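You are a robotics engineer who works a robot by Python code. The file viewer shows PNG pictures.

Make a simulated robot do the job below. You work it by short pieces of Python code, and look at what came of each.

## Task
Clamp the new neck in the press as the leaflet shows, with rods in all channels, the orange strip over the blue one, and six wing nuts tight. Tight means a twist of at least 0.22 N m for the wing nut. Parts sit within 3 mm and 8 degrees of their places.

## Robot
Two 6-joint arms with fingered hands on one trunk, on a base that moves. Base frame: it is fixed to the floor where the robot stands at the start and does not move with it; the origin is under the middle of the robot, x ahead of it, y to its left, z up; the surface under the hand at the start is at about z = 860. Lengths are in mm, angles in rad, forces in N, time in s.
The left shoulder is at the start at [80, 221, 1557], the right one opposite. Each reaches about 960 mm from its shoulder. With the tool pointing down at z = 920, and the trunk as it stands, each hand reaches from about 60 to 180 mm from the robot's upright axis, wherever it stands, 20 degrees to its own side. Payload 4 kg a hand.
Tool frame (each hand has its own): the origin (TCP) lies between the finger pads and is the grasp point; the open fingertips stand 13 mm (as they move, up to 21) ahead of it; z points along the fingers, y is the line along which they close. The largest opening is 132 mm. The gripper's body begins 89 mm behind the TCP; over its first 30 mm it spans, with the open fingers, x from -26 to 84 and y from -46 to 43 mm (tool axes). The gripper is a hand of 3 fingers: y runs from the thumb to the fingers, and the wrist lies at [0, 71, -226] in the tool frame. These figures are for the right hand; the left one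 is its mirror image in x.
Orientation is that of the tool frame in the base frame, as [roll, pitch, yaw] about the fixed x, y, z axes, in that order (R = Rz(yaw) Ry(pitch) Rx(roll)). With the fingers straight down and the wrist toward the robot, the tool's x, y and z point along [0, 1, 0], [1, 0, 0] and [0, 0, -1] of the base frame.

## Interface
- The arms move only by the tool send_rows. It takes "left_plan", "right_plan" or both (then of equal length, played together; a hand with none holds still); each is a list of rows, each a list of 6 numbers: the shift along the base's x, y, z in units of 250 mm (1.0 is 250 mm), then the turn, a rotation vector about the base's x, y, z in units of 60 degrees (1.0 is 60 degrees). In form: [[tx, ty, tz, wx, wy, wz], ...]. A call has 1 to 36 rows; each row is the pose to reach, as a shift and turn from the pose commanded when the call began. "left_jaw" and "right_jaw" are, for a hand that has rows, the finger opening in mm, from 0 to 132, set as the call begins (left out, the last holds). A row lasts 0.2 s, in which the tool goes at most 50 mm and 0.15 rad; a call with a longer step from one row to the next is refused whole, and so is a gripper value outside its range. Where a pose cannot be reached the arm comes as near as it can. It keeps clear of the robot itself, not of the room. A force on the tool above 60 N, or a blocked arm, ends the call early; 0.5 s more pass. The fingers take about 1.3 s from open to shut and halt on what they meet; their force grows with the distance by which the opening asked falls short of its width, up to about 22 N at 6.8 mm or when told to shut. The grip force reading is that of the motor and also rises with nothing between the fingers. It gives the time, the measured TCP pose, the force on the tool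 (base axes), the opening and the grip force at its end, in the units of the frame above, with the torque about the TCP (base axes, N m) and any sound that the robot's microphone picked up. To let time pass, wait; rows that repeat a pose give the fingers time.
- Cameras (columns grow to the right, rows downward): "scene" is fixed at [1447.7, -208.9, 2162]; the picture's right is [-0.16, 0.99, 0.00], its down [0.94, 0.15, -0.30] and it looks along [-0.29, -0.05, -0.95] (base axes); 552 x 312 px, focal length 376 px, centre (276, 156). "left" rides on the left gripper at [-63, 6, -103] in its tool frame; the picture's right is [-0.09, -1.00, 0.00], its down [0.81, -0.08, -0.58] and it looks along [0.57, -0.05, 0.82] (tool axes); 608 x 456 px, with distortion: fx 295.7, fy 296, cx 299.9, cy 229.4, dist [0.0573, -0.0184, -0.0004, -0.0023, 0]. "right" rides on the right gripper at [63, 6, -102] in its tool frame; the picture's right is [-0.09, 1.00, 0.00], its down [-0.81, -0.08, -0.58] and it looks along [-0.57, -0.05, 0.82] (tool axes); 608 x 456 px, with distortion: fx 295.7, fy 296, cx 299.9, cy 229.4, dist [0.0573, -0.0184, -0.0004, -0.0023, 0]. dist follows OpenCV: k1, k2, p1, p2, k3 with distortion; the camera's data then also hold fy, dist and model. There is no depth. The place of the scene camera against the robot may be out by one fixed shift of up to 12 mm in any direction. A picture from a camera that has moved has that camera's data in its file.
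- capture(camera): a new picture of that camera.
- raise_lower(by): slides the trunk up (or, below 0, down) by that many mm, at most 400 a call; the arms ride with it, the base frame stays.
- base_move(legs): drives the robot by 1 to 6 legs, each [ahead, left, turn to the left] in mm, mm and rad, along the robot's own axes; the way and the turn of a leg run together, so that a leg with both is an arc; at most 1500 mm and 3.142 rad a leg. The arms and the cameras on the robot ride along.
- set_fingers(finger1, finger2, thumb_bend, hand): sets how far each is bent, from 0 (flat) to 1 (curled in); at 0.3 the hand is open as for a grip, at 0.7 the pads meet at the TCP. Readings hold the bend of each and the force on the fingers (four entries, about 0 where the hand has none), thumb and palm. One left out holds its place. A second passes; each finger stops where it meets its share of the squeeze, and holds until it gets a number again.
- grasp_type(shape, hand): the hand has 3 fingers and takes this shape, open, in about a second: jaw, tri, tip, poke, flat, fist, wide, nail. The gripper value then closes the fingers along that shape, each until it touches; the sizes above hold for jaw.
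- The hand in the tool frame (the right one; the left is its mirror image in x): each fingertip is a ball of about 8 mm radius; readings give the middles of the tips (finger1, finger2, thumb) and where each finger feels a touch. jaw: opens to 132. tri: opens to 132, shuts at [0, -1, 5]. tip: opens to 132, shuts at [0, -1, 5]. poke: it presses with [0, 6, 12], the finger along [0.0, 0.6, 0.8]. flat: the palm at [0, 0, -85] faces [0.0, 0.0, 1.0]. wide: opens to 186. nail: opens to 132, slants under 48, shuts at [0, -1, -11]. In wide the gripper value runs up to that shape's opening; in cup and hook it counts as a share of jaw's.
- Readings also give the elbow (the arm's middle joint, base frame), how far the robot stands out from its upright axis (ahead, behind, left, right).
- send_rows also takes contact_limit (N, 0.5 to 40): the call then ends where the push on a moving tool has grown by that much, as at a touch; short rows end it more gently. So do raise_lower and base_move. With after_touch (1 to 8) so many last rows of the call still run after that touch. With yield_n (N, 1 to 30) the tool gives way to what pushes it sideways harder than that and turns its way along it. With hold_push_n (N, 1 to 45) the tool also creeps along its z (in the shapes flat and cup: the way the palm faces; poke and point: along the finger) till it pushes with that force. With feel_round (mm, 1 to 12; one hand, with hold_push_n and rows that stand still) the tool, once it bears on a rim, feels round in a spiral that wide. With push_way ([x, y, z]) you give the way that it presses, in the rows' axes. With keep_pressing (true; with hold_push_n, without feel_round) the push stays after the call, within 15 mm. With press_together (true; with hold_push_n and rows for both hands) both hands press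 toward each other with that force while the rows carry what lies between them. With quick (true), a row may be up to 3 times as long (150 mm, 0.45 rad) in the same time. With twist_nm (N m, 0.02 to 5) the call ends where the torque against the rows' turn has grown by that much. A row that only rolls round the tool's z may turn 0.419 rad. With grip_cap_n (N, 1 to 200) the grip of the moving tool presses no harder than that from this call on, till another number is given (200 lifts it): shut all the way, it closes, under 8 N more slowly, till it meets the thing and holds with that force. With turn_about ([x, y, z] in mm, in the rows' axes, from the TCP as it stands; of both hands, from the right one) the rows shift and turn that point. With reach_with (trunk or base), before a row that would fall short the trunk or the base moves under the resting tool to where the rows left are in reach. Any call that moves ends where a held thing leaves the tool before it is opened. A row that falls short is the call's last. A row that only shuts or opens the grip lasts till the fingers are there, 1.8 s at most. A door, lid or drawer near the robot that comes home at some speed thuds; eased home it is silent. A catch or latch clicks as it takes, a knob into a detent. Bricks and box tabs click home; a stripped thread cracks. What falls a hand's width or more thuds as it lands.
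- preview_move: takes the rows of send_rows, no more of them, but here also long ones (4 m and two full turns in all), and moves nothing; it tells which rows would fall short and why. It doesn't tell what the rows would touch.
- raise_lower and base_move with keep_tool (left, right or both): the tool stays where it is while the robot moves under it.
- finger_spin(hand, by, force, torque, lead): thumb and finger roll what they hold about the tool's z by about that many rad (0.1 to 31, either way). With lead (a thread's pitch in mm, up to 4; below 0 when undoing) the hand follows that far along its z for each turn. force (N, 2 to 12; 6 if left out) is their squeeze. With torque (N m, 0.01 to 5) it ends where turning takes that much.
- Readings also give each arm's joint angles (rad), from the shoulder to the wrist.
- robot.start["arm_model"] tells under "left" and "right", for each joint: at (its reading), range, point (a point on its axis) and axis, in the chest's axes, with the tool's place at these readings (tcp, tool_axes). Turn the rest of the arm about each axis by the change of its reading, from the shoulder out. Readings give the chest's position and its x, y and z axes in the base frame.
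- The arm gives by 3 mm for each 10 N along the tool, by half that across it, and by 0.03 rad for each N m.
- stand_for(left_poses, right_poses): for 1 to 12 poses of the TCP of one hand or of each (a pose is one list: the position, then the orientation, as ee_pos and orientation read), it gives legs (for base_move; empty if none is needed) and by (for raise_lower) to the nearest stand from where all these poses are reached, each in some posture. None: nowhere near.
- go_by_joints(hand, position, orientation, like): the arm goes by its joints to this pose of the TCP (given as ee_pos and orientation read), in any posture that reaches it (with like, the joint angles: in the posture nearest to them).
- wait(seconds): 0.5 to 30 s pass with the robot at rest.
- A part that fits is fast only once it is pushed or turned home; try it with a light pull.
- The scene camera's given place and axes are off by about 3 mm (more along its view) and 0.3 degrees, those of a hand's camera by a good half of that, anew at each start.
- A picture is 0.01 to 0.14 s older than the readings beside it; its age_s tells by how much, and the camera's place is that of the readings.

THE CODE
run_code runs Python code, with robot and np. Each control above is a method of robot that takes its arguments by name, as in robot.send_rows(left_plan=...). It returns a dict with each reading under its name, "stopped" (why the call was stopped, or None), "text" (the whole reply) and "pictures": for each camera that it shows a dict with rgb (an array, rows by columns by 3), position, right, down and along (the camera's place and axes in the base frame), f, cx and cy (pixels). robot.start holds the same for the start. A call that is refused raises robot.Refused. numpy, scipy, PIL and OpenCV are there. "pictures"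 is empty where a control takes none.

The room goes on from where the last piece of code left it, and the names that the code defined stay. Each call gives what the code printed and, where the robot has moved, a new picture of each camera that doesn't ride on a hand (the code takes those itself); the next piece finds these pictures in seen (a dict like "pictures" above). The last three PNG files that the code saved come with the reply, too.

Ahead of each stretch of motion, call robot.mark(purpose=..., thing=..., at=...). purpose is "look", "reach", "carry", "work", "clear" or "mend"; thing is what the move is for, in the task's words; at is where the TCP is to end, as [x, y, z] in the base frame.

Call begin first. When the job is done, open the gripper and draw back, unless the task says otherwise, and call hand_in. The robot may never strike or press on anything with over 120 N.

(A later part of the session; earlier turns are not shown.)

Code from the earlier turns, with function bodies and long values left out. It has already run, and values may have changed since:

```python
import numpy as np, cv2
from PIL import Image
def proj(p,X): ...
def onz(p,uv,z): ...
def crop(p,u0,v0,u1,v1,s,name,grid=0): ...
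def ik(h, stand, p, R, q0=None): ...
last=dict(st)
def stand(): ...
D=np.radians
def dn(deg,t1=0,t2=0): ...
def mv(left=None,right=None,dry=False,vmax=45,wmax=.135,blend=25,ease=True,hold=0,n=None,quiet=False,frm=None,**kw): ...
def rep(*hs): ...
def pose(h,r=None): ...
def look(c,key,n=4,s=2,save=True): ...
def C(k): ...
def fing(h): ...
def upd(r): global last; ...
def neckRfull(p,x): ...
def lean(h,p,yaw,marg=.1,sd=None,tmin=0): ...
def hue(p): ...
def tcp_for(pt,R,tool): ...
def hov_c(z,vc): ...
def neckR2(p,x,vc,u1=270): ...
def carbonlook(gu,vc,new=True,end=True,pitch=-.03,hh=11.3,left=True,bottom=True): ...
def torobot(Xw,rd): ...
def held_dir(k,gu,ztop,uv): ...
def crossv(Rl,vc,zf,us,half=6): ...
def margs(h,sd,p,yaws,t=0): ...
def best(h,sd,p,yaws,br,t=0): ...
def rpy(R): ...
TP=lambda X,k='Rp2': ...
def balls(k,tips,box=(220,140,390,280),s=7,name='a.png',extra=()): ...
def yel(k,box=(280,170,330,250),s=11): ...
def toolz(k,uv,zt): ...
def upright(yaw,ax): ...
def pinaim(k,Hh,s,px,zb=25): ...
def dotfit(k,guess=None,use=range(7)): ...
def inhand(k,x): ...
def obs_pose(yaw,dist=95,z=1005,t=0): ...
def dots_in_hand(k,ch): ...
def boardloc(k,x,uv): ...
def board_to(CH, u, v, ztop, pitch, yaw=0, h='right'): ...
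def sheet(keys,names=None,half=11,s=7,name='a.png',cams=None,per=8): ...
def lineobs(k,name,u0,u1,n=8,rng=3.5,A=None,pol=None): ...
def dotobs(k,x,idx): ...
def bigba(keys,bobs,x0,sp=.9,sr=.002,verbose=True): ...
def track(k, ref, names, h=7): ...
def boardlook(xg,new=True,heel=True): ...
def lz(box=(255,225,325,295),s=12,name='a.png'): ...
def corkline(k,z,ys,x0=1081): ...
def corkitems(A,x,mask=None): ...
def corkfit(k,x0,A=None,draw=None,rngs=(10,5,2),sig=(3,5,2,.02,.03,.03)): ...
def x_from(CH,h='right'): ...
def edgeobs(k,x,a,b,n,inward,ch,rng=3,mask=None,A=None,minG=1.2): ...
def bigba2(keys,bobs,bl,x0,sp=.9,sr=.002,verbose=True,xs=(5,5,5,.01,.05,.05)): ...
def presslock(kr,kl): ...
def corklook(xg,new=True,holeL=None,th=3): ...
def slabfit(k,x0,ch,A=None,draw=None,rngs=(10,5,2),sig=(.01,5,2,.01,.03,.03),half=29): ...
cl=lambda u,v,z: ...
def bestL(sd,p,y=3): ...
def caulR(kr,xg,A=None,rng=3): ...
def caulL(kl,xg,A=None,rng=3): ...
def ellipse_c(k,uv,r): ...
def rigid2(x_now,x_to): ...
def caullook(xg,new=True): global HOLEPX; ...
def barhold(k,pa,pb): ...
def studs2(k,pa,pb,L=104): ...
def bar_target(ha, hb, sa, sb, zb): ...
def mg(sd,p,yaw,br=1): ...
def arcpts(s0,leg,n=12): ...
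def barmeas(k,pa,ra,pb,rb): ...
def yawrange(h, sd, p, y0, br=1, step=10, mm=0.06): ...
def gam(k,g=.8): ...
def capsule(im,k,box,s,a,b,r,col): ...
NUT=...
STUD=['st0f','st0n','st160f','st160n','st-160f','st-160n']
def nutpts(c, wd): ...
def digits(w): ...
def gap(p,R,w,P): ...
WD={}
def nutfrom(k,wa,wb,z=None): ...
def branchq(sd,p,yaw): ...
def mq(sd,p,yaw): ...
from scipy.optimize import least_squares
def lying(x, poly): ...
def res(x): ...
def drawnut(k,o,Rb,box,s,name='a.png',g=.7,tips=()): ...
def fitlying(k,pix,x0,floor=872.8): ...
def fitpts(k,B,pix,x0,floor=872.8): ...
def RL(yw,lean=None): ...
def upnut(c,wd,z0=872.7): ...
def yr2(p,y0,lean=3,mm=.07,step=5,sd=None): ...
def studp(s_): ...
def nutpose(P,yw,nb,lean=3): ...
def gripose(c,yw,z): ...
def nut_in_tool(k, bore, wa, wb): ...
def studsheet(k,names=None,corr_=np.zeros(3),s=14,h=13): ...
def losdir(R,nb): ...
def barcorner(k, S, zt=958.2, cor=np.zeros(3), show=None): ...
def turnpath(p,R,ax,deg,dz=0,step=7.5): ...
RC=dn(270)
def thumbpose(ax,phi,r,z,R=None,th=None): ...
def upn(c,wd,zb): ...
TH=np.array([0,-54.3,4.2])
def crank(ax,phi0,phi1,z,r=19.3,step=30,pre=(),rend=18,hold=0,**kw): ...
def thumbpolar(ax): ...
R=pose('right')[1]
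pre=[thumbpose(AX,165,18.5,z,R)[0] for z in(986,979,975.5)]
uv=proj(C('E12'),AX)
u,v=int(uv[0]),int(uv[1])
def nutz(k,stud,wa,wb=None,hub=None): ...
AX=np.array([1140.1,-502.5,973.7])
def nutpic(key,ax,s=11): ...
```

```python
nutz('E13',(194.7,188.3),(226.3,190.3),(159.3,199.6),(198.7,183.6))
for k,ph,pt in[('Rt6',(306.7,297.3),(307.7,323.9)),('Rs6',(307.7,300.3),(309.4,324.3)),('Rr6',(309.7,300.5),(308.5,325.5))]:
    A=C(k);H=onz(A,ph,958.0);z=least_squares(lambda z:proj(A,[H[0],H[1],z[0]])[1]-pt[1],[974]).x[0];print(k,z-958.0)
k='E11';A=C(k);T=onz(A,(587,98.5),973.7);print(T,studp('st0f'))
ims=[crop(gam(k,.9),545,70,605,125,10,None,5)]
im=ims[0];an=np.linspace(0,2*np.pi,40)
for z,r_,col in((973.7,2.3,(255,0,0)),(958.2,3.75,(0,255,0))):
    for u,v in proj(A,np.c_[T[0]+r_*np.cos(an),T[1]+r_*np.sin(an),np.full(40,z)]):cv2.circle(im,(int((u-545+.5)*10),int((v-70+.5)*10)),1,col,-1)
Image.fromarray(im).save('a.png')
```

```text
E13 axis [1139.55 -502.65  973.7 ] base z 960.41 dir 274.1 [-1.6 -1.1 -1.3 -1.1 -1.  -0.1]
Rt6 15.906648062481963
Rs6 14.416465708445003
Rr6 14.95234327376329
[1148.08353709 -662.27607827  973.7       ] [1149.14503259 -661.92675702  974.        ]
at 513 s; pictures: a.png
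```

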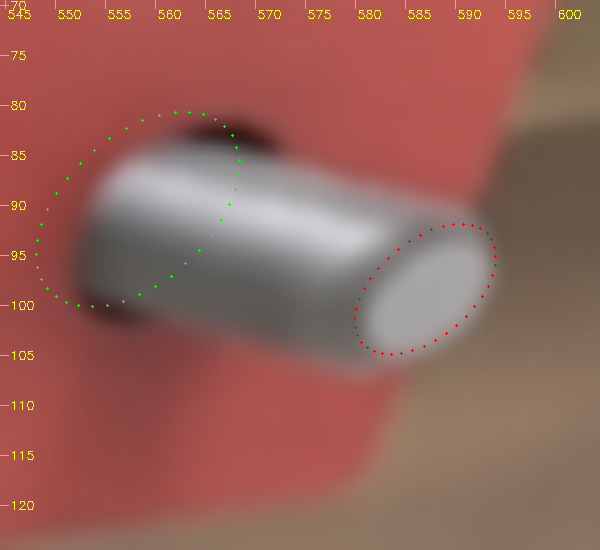

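```python
def thumbpose(ax,phi,r,z,R=None,th=None):
    R=RC if R is None else R;th=TH if th is None else th
    d=r*np.array([np.cos(D(phi)),np.sin(D(phi)),0]);yh=R[:,1]*[1,1,0];d=d-yh*(d@yh)*0.12
    return np.array([ax[0],ax[1],z])+d-R@th,R
AX=np.array([1139.8,-502.5,973.7])
def tq(ax,r=None):
    r=r or last;p=pose('right')[0];F=np.array(r['right_force']);T=np.array(r['right_torque'])
    return round(float(T[2]+np.cross((p-ax)/1000,F)[2]),3)
print(tq(AX))
r=crank(AX,130,130-900,974.5,r=15.3,rend=15.3,contact_limit=5);print(thumbpolar(AX),tq(AX))
nutpic('E14',AX)
```

```text
0.042
t 515.5 stopped stopped in row 8 (right hand): the force on the tool changed by as much as was asked; the commanded pose now lies on the row's line, as far along as the tool got | stand [1666.4   -686.2     -3.054 1577.9  ]
  right [1149.8 -566.7  977.7] rd- [ 0.1  0.  -0.9] yaw -90.19 z [ 0.01  -0.002] F [0.0, -0.1, -0.6] T [-0.05, -0.03, 0.01] w 89.4 g 0.1 q [-0.28  0.19  1.46 -0.67 -1.87 -1.33]
  tips [[12.1, 53.0, 5.0], [-12.5, 52.2, 5.1], [0.1, -51.7, 5.0]] ff [0.0, 0.0, 0.0, 0.0, 0.0, 0.0] touch None
  >> ["stopped in row 8 (right hand): the force on the tool changed by as much as was asked; the commanded pose now lies on the row's line, as far along as the tool got"]
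(np.float64(309.5), np.float64(16.3), np.float64(972.6)) 0.009
[156.47867362 236.60001536]
at 516 s; pictures: scene, b.png
```

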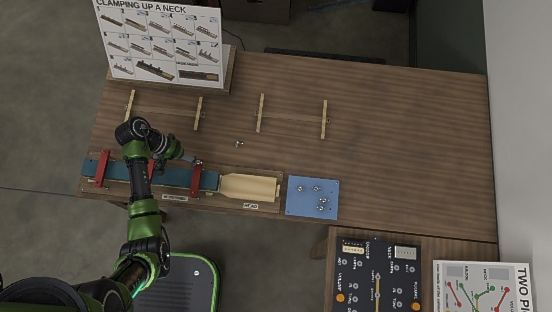

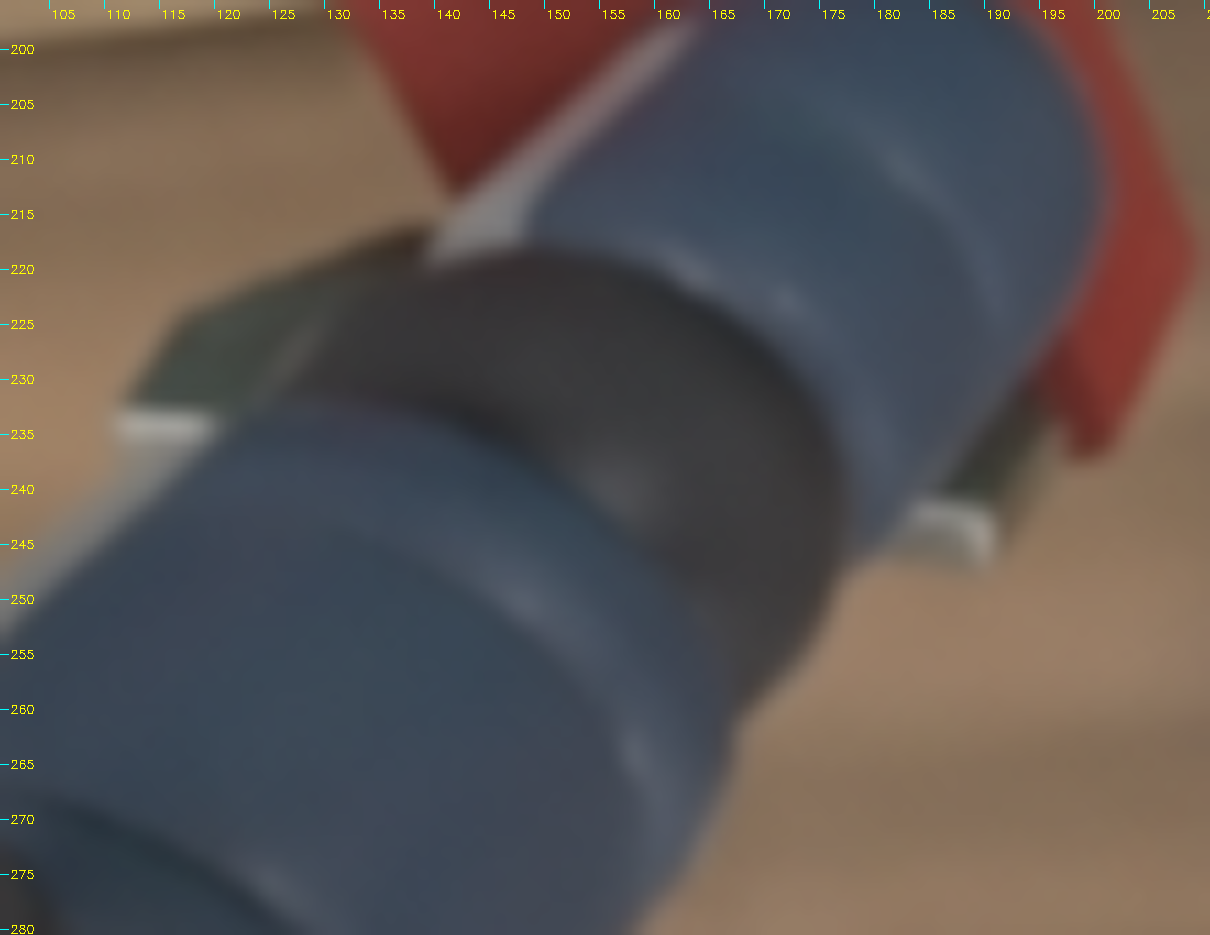

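```python
r=crank(AX,305,305-900,975,r=15.3,rend=15.3,contact_limit=6);print(thumbpolar(AX),tq(AX))
nutpic('E15',AX)
```

```text
t 517.0 stopped stopped in row 3 (right hand): the force on the tool changed by as much as was asked; the commanded pose now lies on the row's line, as far along as the tool got | stand [1667.9   -685.9     -3.054 1577.2  ]
  right [1141.7 -569.4  977.8] rd- [-0.1  0.2 -0.3] yaw -90.53 z [0.016 0.001] F [-1.1, -1.8, 0.3] T [0.07, 0.04, 0.06] w 89.0 g 0.0 q [-0.28  0.22  1.42 -0.67 -1.87 -1.32]
  tips [[12.1, 53.0, 5.0], [-12.5, 52.2, 5.1], [-0.4, -54.5, 4.3]] ff [0.1, 0.0, 0.1, 0.0, 1.3, 0.0] touch [None, None, [-2.6, -61.4, 8.5]]
  >> ["stopped in row 3 (right hand): the force on the tool changed by as much as was asked; the commanded pose now lies on the row's line, as far along as the tool got"]
(np.float64(279.6), np.float64(12.5), np.float64(973.5)) -0.017
[143.8152113  222.18429232]
at 517 s; pictures: scene, b.png
```

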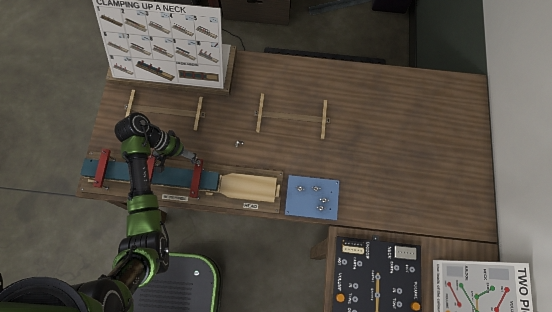

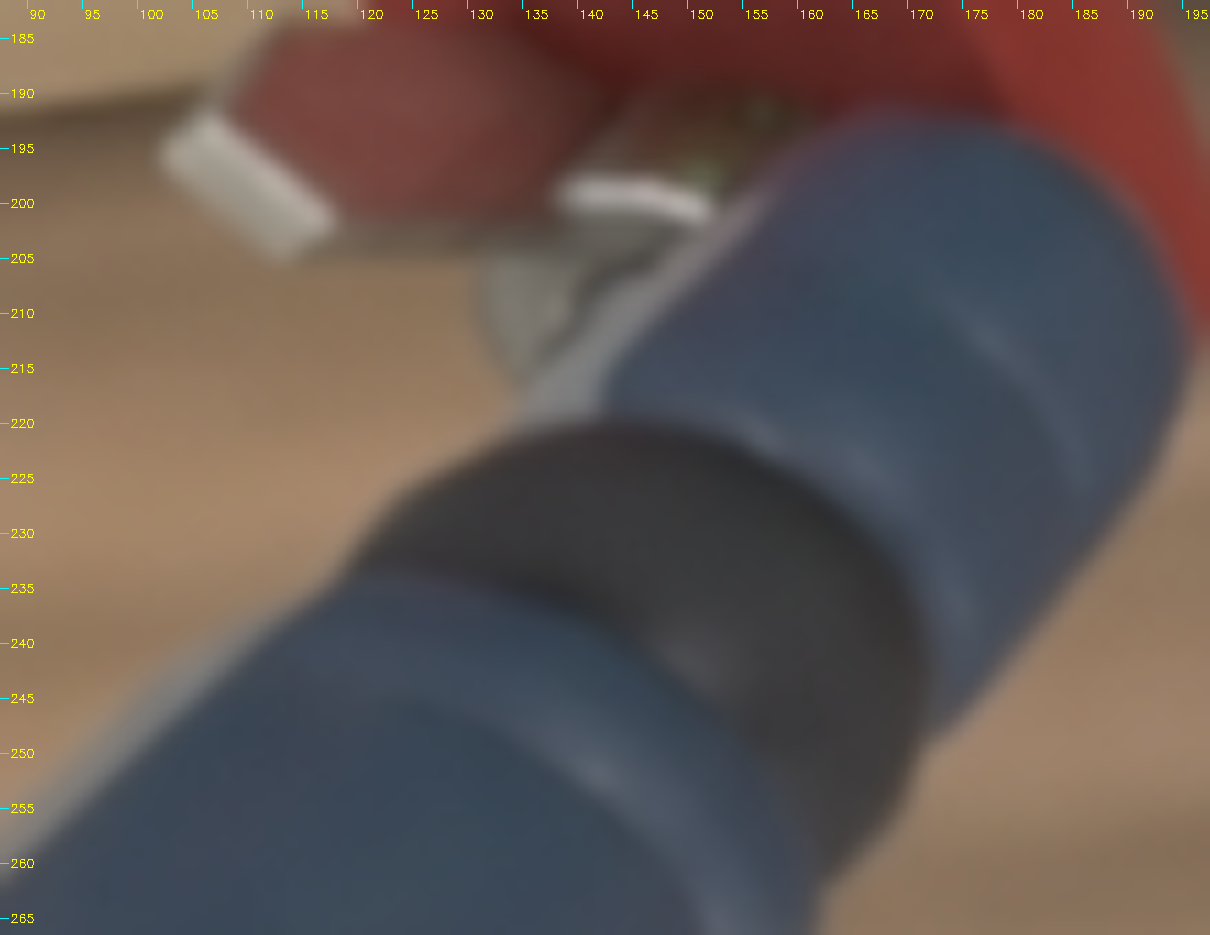

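```python
def thumbpose(ax,phi,r,z,R=None,th=None):
    R=RC if R is None else R;th=TH if th is None else th
    d=r*np.array([np.cos(D(phi)),np.sin(D(phi)),0])+R[:,1]*[1,1,0]*1.3
    return np.array([ax[0],ax[1],z])+d-R@th,R
R=pose('right')[1]
r=crank(AX,280,280-900,975.5,r=16.3,rend=16.3,pre=[thumbpose(AX,280,16.3,975.5,R)[0]],contact_limit=7);print(thumbpolar(AX),tq(AX))
nutpic('E16',AX)
```

```text
t 523.4 stopped stopped in row 18 (right hand): the force on the tool changed by as much as was asked; the commanded pose now lies on the row's line, as far along as the tool got | stand [1667.5   -685.6     -3.055 1577.2  ]
  right [1123.  -556.8  979.6] rd- [-0.4 -0.1  0.7] yaw -90.73 z [ 0.017 -0.002] F [-1.3, -2.5, 0.1] T [-0.04, 0.02, 0.06] w 90.9 g 0.1 q [-0.24  0.26  1.37 -0.67 -1.85 -1.35]
  tips [[12.1, 53.0, 5.0], [-12.5, 52.2, 5.1], [0.5, -56.7, 3.8]] ff [0.0, 0.1, 0.0, 0.1, 3.1, 0.1] touch [None, None, [4.6, -64.7, 4.1]]
  >> ["stopped in row 18 (right hand): the force on the tool changed by as much as was asked; the commanded pose now lies on the row's line, as far along as the tool got"]
(np.float64(171.4), np.float64(15.7), np.float64(975.7)) 0.031
[158.01337127 177.76897661]
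at 524 s; pictures: scene, b.png
```

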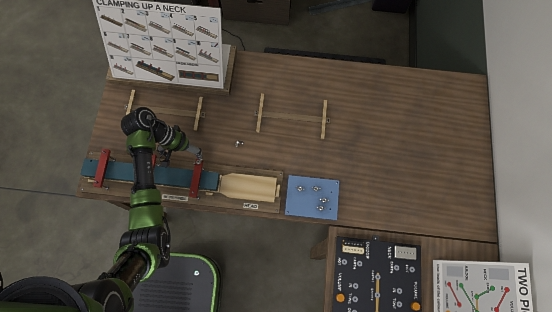

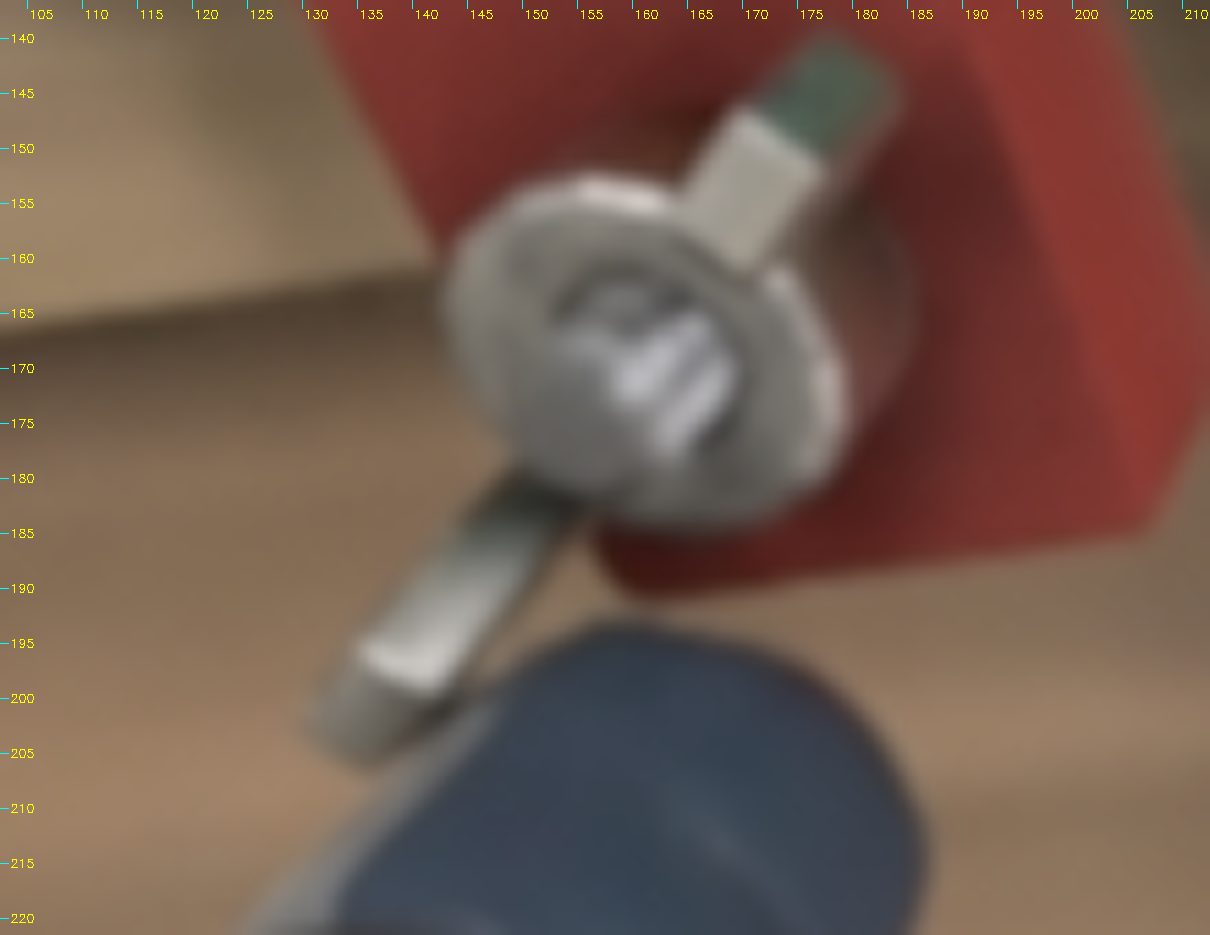

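```python
nutz('E16',(154.5,175.5),(170.7,153.7),(136,200.5),(161.3,168.6))
NS={'st160f':dict(ax=AX.copy(),wd=138)}
def leave(ax,back=18,up=26):
    p,R=pose('right');ph,rr,z=thumbpolar(ax);t=p+R@np.array(last['right_fingertips'][2])
    tn=np.array([ax[0]+17*np.cos(D(ph+back)),ax[1]+17*np.sin(D(ph+back)),z+2])
    q=p+(tn-t);return [(q,R),(q+[0,0,up],R)]
def hover_nut(n_,W0=(),z=899):
    h_=gripose(NUT[n_],WD[n_]%180+180,z);robot.mark(purpose='reach',thing='wing nut',at=[float(h_[0][0]),float(h_[0][1]),873])
    return list(W0)+[(h_[0]+[-6,-22,32],h_[1]),h_]
def shownut(key,n_):
    look('right',key,save=False);uv=proj(C(key),[NUT[n_][0],NUT[n_][1],882.9]);print('pred',uv.round(1))
    drawnut(key,*upnut(NUT[n_],WD[n_],873.9),(230,140,400,280),7,tips=[(t_,8) for t_ in last['right_fingertips']])
robot.mark(purpose='clear',thing='wing nut',at=list(map(float,leave(AX)[1][0])))
mv(right=leave(AX),vmax=16,blend=3,quiet=True)
W=hover_nut('B',[(np.array([1160,-340,1000.]),RL(273))])
mv(right=W,right_jaw=27,hold=1,blend=40);fing('right')
shownut('B1','B')
```

```text
E16 axis [1140.85 -501.52  973.7 ] base z 957.85 dir 310.4 [-0.5 -0.2 -0.3 -0.6 -0.   0. ]
  >> ["right joints allow a turn about the tool's z of: [0.175, -1.571]"]
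  plan right n 15 minmarg 0.11 maxdq 0.13 elbowz 1206 err 0.0 q end [ 0.83  0.3   1.04 -0.68 -0.82 -2.09] elbow [1459. -371. 1231.]
  >> ["right joints allow a turn about the tool's z of: [1.222, -0.524]"]
t 529.1 stopped None | stand [1668.4   -683.7     -3.054 1577.7  ]
  right [1209.7  -62.   897.7] rd- [ 0.1  0.6 -1. ] yaw -83.57 z [-0.009  0.084] F [1.0, 0.3, 0.0] T [0.06, 0.0, -0.02] w 26.2 g 0.0 q [ 0.83  0.31  1.04 -0.68 -0.83 -2.08]
  tips [[12.7, 21.2, -10.6], [-11.9, 21.5, -9.7], [-0.1, -22.2, -11.8]] ff [0.1, 0.0, 0.0, 0.0, 0.0, 0.1] touch None
pred [323.7 190.8]
at 529 s; pictures: scene, a.png
```

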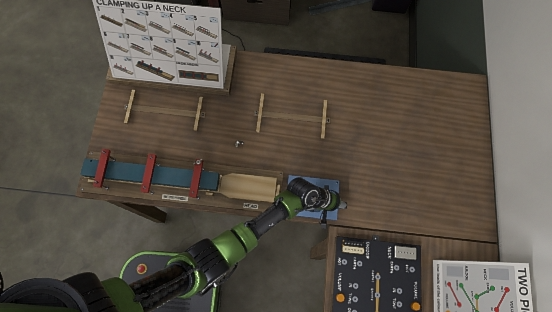

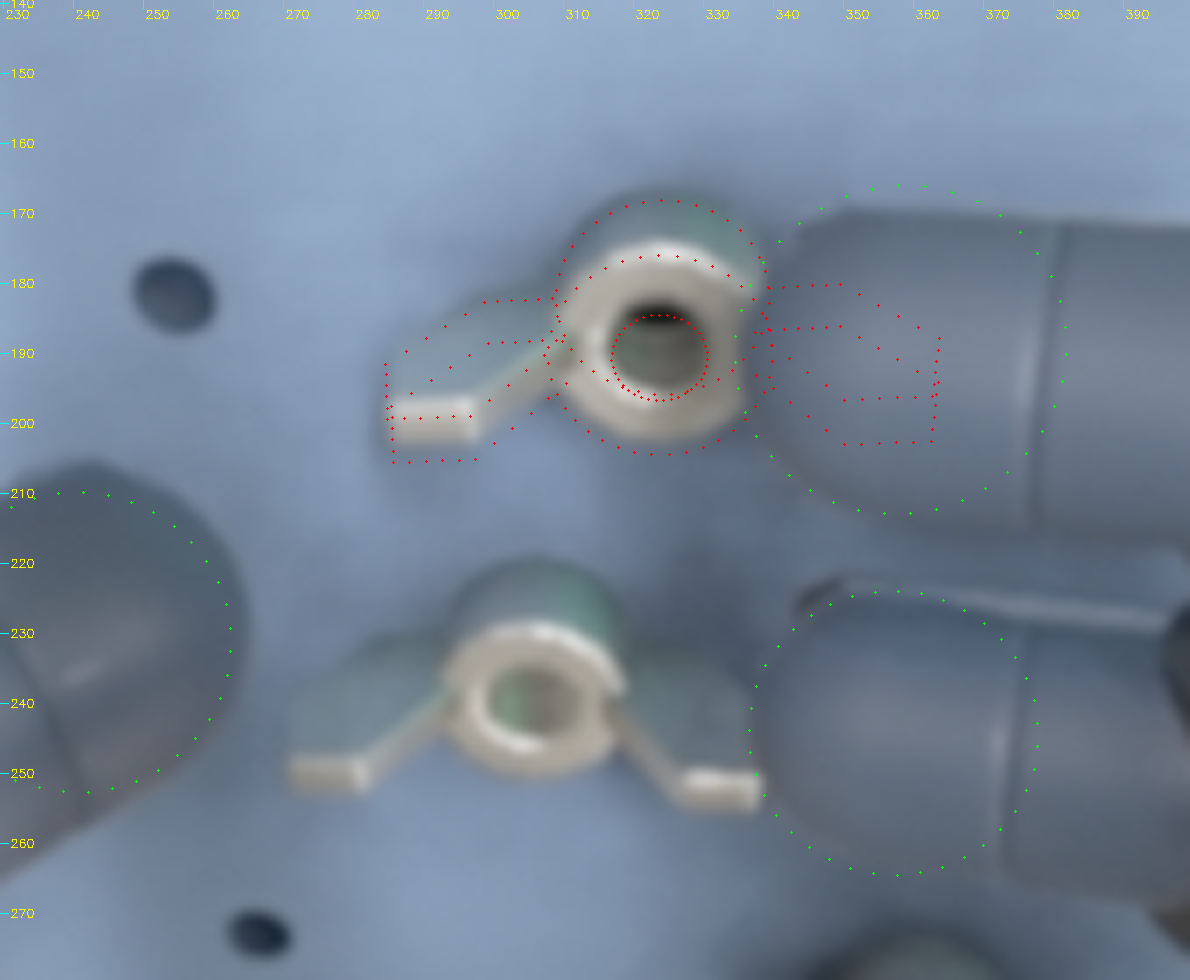

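```python
def grabnut(key,px,yw,ztop=882.9,dz=-11.6):
    c=onz(C(key),px,ztop);print('nut',c.round(1))
    q_,R_=gripose(c,yw,ztop+dz);q_=q_-dn(yw)[:,0]*0.4
    r=mv(right=[(q_+[0,0,19],R_),(q_,R_)],vmax=5,blend=3,contact_limit=2.0,quiet=True);rep('right');fing('right')
    look('right',key+'a',save=False)
    i1=crop(gam(key+'a',.8),255,175,400,265,8,None,5)
    tc=last.get('right_touch') or [None]*3
    ok=r['stopped'] and all(t is None or t[2]>-5.5 for t in tc) and abs(pose('right')[0][2]-(ztop-10.2))<1.8
    if ok:
        p,R=pose('right')
        mv(right=[(p-[0,0,0.6],R)],right_jaw=12,grip_cap_n=6,n=2,hold=1,quiet=True);rep('right');fing('right')
        look('right',key+'b',n=6,save=False);i1=np.vstack([i1,crop(gam(key+'b',.8),255,175,400,265,8,None,5)])
    else:print('NOT CLOSED')
    Image.fromarray(i1).save('a.png')
grabnut('B1',(323.7,189.2),WD['B']+180)
```

```text
nut [1211.9  -71.1  882.9]
  >> ["right joints allow a turn about the tool's z of: [0.873, -0.524]", "stopped in row 7 (right hand): the force on the tool changed by as much as was asked; the commanded pose now lies on the row's line, as far along as the tool got"]
t 531.6 stopped stopped in row 7 (right hand): the force on the tool changed by as much as was asked; the commanded pose now lies on the row's line, as far along as the tool got | stand [1668.3   -683.4     -3.054 1577.7  ]
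  right [1211.   -61.2  872.9] rd- [-0.7  0.4  0. ] yaw -83.58 z [-0.01   0.083] F [-0.9, 0.3, -0.1] T [-0.03, -0.01, 0.01] w 26.7 g 0.0 q [ 0.83  0.34  0.91 -0.74 -0.75 -2.  ]
  tips [[12.7, 21.2, -10.6], [-11.7, 21.8, -11.2], [-0.1, -22.2, -11.8]] ff [0.4, 0.4, 0.0, 0.1, 0.0, 0.0] touch [[11.8, 22.2, -2.5], [-12.0, 22.3, -2.6], None]
  >> ["right joints allow a turn about the tool's z of: [0.873, -0.524]"]
t 533.0 stopped None | stand [1668.4   -683.6     -3.054 1577.7  ]
  right [1210.6  -61.5  872.9] rd- [-0.7  0.4  0.3] yaw -83.55 z [-0.009  0.084] F [0.3, 0.4, -0.2] T [0.0, -0.02, 0.02] w 15.0 g 6.0 q [ 0.83  0.34  0.9  -0.74 -0.75 -2.  ]
  tips [[12.1, 14.9, -11.0], [-12.4, 15.4, -11.9], [-0.6, -15.9, -12.8]] ff [2.2, 2.3, 0.0, 0.1, 3.9, 0.0] touch [[6.7, 11.6, -9.8], [-5.9, 11.9, -9.6], [0.1, -8.4, -12.5]]
at 533 s; pictures: scene, a.png
```

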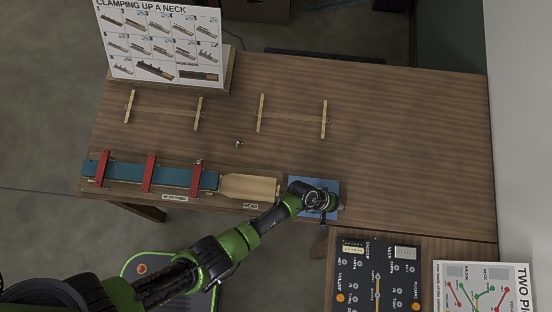

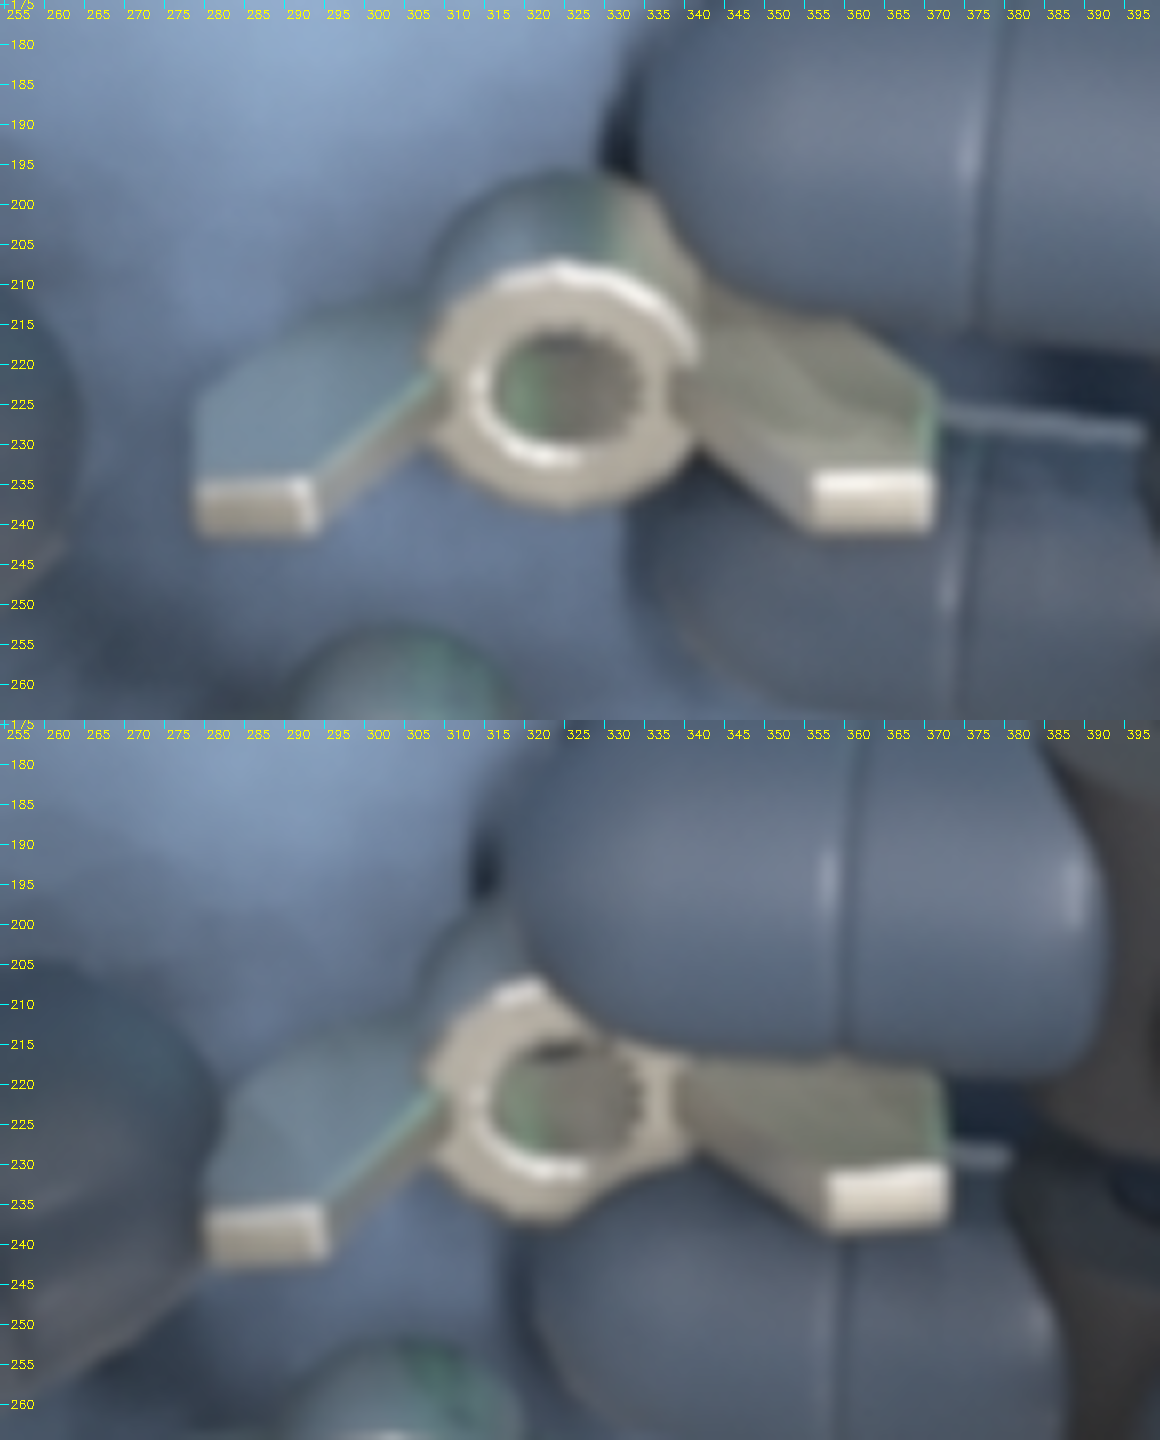

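```python
def crankmarg(S,yw):
    o=[]
    for ph in(0,90,180,270):
        for z in(975,1003):
            q_,R_=thumbpose(studp(S),ph,17,z,dn(yw));s=[a for a in ik('right',stand(),q_,R_) if abs(a['q'][3])<2 and a['q'][5]<0]
            o.append(max([a['marg'] for a in s]) if s else -1)
    return round(min(o),2)
for S_ in STUD:print(S_,[(y,crankmarg(S_,y)) for y in(280,290,300,310,320,330)])
nb0=np.array([1.0,9.25,-3.0])
def carry_to(S,YW,key,mid):
    hv=nutpose(studp(S)+[0,0,20]+dn(YW)[:,1]*10,YW,nb0,1.5)
    robot.mark(purpose='carry',thing='wing nut',at=list(map(float,nutpose(studp(S)-[0,0,10],YW,nb0,1.5)[0])))
    p,R=pose('right')
    W=[(p+[0,0,32],R)]+mid+[(hv[0]+[-4,30,8],hv[1]),hv]
    mv(right=W,hold=1,blend=25);fing('right')
    look('right',key,n=8,save=False)
    crop(gam(key,.8),265,150,385,255,10,'b.png',5);studsheet(key)
carry_to('st160n',295,'B2',[(np.array([1205,-280,975.]),RL(286,3))])
```

```text
st0f [(280, np.float64(0.02)), (290, np.float64(0.1)), (300, np.float64(0.19)), (310, np.float64(0.28)), (320, np.float64(0.39)), (330, np.float64(0.49))]
st0n [(280, -1), (290, -1), (300, np.float64(0.04)), (310, np.float64(0.14)), (320, np.float64(0.25)), (330, np.float64(0.36))]
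st160f [(280, np.float64(0.16)), (290, np.float64(0.26)), (300, np.float64(0.36)), (310, np.float64(0.47)), (320, np.float64(0.58)), (330, np.float64(0.62))]
st160n [(280, np.float64(0.07)), (290, np.float64(0.17)), (300, np.float64(0.28)), (310, np.float64(0.4)), (320, np.float64(0.45)), (330, np.float64(0.41))]
st-160f [(280, -1), (290, np.float64(0.13)), (300, np.float64(0.18)), (310, np.float64(0.25)), (320, np.float64(0.32)), (330, np.float64(0.41))]
st-160n [(280, -1), (290, -1), (300, np.float64(0.0)), (310, np.float64(0.07)), (320, np.float64(0.15)), (330, np.float64(0.24))]
  plan right n 14 minmarg 0.40 maxdq 0.20 elbowz 1201 err 0.0 q end [-0.23 -0.2   1.91 -0.72 -1.6  -1.76] elbow [1603. -459. 1202.]
  >> ["right joints allow a turn about the tool's z of: [0.698, -1.047]"]
t 536.7 stopped None | stand [1669.2   -684.8     -3.054 1579.   ]
  right [1243.5 -497.3  990.2] rd- [-0.6 -0.3 -0.2] yaw -64.76 z [-0.015  0.022] F [-1.3, 0.2, 0.6] T [-0.02, 0.01, -0.01] w 14.6 g 5.7 q [-0.22 -0.2   1.91 -0.72 -1.59 -1.76]
  tips [[12.1, 14.9, -11.0], [-12.4, 15.4, -11.9], [-0.6, -15.9, -12.8]] ff [2.1, 2.2, 0.0, 0.0, 3.6, 0.0] touch [[6.1, 11.1, -10.2], [-5.9, 13.0, -11.1], [-0.7, -7.0, -13.3]]
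st0f [473.2 374.2]
st160f [252.5 326.5]
st160n [300.  188.1]
at 537 s; pictures: scene, b.png, a.png
```

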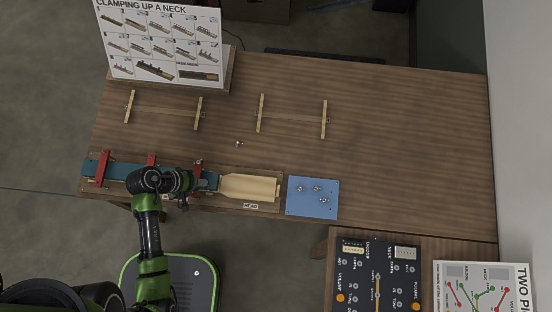

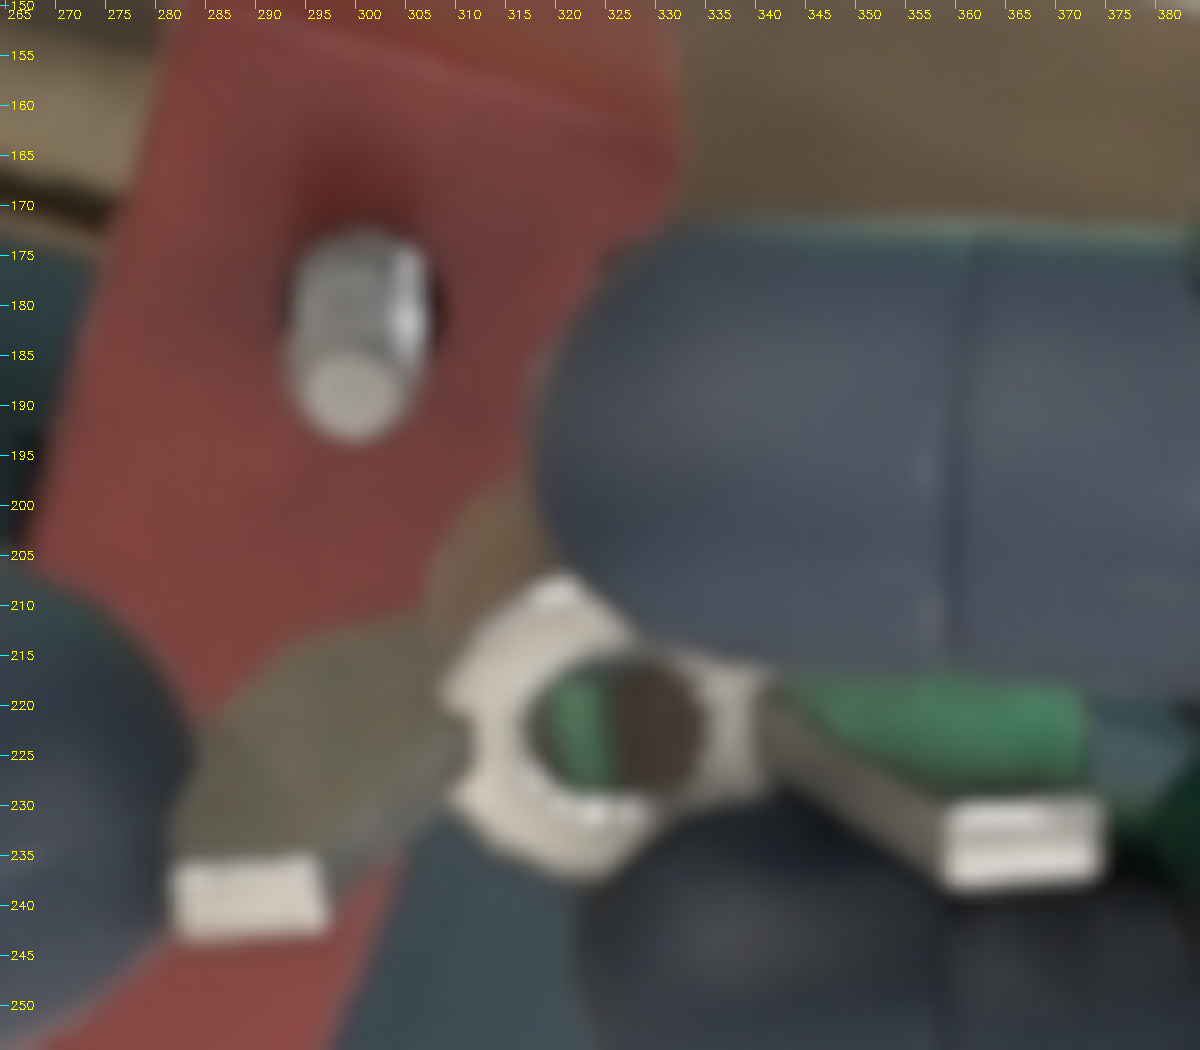

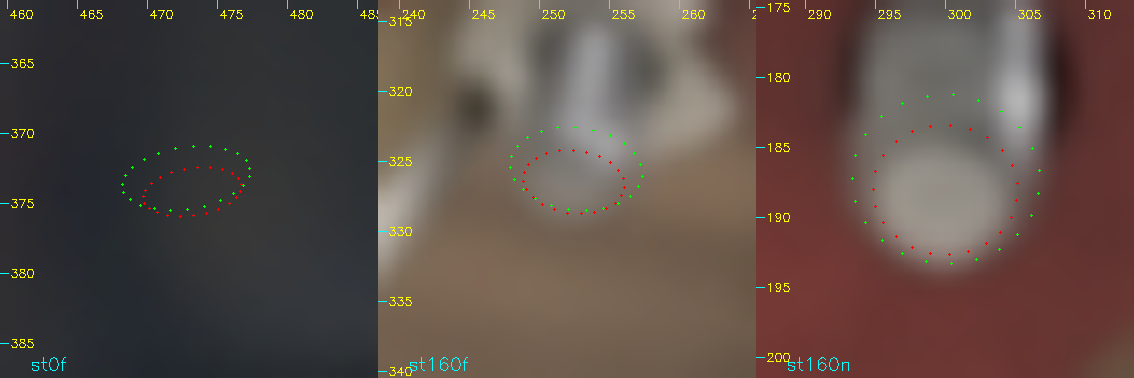

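```python
import inspect
print(pose('right'))
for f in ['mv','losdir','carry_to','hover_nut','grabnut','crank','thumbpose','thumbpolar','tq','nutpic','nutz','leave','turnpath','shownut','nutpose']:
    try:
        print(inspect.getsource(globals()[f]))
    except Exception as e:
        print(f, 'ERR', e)
```

```text
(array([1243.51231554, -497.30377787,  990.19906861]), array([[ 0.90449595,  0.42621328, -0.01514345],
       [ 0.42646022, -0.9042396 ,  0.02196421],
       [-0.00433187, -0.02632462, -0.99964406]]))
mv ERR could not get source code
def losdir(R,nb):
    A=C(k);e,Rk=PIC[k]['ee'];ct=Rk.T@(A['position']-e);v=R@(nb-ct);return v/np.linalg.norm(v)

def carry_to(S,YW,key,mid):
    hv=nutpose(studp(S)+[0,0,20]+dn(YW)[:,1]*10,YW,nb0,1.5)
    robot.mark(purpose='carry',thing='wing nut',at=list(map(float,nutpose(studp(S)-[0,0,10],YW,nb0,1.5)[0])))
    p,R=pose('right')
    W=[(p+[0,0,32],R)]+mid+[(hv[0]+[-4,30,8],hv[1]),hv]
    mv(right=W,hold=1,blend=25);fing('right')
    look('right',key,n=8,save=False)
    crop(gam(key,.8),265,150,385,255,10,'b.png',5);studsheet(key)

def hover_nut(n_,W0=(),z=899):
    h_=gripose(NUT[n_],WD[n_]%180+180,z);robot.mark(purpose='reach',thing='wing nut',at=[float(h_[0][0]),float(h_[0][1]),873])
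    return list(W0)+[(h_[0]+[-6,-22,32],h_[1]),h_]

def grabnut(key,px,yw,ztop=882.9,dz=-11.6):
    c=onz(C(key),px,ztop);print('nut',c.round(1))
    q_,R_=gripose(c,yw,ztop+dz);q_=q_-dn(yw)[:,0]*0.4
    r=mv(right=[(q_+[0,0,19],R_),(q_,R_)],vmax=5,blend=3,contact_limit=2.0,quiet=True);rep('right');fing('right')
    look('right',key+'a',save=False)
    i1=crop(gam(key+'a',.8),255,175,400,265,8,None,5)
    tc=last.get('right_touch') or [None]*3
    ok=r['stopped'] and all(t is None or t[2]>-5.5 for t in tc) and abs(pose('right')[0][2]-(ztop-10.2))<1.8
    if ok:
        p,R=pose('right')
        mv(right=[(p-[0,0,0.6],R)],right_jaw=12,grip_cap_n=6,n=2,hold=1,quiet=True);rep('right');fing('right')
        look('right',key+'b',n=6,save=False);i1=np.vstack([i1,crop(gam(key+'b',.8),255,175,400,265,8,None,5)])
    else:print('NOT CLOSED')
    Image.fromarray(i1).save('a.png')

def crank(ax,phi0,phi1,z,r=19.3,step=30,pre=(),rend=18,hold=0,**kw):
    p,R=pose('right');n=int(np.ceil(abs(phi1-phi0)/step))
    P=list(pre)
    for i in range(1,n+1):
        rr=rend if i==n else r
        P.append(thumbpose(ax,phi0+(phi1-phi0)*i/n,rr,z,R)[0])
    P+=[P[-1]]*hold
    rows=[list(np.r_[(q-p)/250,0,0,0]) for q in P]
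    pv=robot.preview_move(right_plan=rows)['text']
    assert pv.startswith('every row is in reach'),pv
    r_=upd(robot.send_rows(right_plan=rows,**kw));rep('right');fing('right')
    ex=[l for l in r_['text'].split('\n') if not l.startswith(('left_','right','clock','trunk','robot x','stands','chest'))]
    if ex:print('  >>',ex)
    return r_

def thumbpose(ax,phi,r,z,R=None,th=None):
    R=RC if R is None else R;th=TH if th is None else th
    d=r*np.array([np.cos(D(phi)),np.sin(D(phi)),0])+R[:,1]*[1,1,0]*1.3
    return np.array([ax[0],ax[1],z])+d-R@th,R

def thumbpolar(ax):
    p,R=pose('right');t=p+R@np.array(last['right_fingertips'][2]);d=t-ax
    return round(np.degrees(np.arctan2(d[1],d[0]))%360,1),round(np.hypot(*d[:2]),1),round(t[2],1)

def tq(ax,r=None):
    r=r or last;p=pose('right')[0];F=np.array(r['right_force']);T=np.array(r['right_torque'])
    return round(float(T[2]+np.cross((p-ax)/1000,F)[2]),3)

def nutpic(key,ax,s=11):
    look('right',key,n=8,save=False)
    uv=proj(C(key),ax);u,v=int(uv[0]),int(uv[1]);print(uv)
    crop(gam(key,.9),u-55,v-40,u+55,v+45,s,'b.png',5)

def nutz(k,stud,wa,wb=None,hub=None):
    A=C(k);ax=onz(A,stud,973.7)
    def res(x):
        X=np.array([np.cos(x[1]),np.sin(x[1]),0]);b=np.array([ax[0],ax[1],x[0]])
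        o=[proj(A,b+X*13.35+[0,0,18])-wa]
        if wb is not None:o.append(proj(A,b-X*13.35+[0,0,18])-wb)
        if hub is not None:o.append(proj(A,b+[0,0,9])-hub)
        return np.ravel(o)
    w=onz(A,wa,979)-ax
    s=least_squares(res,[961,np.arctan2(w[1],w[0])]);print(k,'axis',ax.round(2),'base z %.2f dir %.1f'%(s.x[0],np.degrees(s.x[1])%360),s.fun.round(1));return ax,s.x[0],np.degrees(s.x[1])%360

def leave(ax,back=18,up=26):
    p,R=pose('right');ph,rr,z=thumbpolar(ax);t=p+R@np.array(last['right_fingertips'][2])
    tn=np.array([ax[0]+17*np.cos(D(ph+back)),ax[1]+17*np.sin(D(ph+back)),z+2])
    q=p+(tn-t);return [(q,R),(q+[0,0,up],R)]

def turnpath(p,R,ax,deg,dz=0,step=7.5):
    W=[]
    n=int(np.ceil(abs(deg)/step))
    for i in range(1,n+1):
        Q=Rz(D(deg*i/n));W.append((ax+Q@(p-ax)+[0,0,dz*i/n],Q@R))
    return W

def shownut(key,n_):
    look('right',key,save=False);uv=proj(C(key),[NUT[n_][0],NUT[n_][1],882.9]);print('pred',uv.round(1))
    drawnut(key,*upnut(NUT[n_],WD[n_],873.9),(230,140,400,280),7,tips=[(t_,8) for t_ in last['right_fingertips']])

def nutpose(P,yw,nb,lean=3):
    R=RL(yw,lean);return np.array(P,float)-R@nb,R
at 537 s; pictures: none, as the robot has not moved
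```

```python
k='B2'
ST=onz(C(k),(299.8,189.2),973.7);print(ST,studp('st160n'))
bt=toolz(k,(325.8,222.2),-12);nb=bt+9*np.array([0,np.sin(D(1.5)),np.cos(D(1.5))]);print(bt,nb,nb0)
p,R=pose('right');los=losdir(R,nb);print(los, 'nut base now',p+R@nb)
crop(gam(k,.8),265,150,385,255,10,'b.png',5)
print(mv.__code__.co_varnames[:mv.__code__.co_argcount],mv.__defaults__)
print(NS)
```

```text
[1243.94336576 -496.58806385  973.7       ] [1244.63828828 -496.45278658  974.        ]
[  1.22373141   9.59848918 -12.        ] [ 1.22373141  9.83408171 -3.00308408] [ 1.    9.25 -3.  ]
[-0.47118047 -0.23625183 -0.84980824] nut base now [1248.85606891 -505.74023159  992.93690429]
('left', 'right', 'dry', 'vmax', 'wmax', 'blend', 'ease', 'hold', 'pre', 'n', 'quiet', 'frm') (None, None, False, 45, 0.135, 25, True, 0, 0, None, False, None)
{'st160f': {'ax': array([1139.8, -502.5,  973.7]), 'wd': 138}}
at 537 s; pictures: b.png
```

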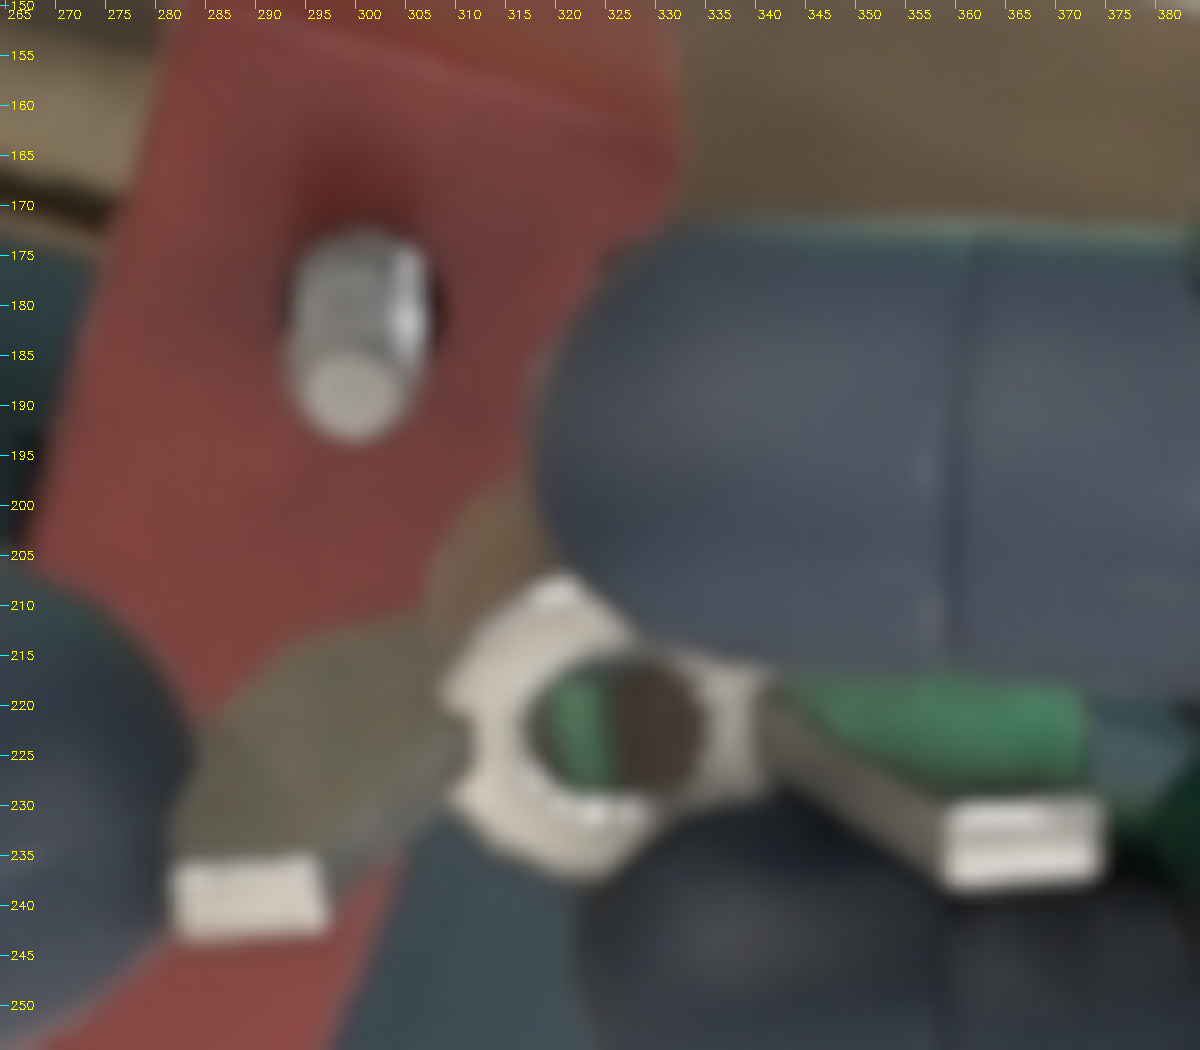

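```python
R=RL(295,1.5)
los=losdir(R,nb)
tg=ST-los*4.5-R@nb
robot.mark(purpose='carry',thing='wing nut',at=list(map(float,ST-R@nb-[0,0,11])))
mv(right=[(tg,R)],vmax=8,hold=1);rep('right');fing('right')
look('right','B3',n=8,save=False)
p,Rm=pose('right');print(p-tg,(p+Rm@nb)-ST)
print(proj(C('B3'),ST),proj(C('B3'),p+Rm@nb))
crop(gam('B3',.8),265,150,385,255,10,'b.png',5)
```

```text
plan right n 5 minmarg 0.43 maxdq 0.02 elbowz 1204 err 0.0 q end [-0.19 -0.19  1.86 -0.71 -1.54 -1.75] elbow [1604. -462. 1204.]
  >> ["right joints allow a turn about the tool's z of: [0.698, -1.047]"]
t 538.0 stopped None | stand [1669.2   -684.7     -3.054 1579.   ]
  right [1241.6 -487.   975.9] rd- [-0.3 -0.7 -0.7] yaw -64.81 z [-0.015  0.022] F [-0.5, 0.4, -0.5] T [0.03, 0.02, 0.02] w 14.5 g 5.7 q [-0.19 -0.2   1.87 -0.71 -1.54 -1.76]
t 538.0 stopped None | stand [1669.2   -684.7     -3.054 1579.   ]
  right [1241.6 -487.   975.9] rd- [-0.3 -0.7 -0.7] yaw -64.81 z [-0.015  0.022] F [-0.5, 0.4, -0.5] T [0.03, 0.02, 0.02] w 14.5 g 5.7 q [-0.19 -0.2   1.87 -0.71 -1.54 -1.76]
  tips [[12.1, 14.9, -11.0], [-12.4, 15.4, -11.9], [-0.6, -15.9, -12.8]] ff [2.1, 2.1, 0.1, 0.1, 3.6, 0.0] touch [[6.8, 12.2, -10.8], [-6.5, 12.5, -11.2], [0.9, -6.9, -12.9]]
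[0.87663748 0.12500672 1.08108059] [3.0242372  1.19415118 4.90799814]
[324.11085407 209.81415877] [324.77080844 209.34273012]
at 538 s; pictures: scene, b.png
```

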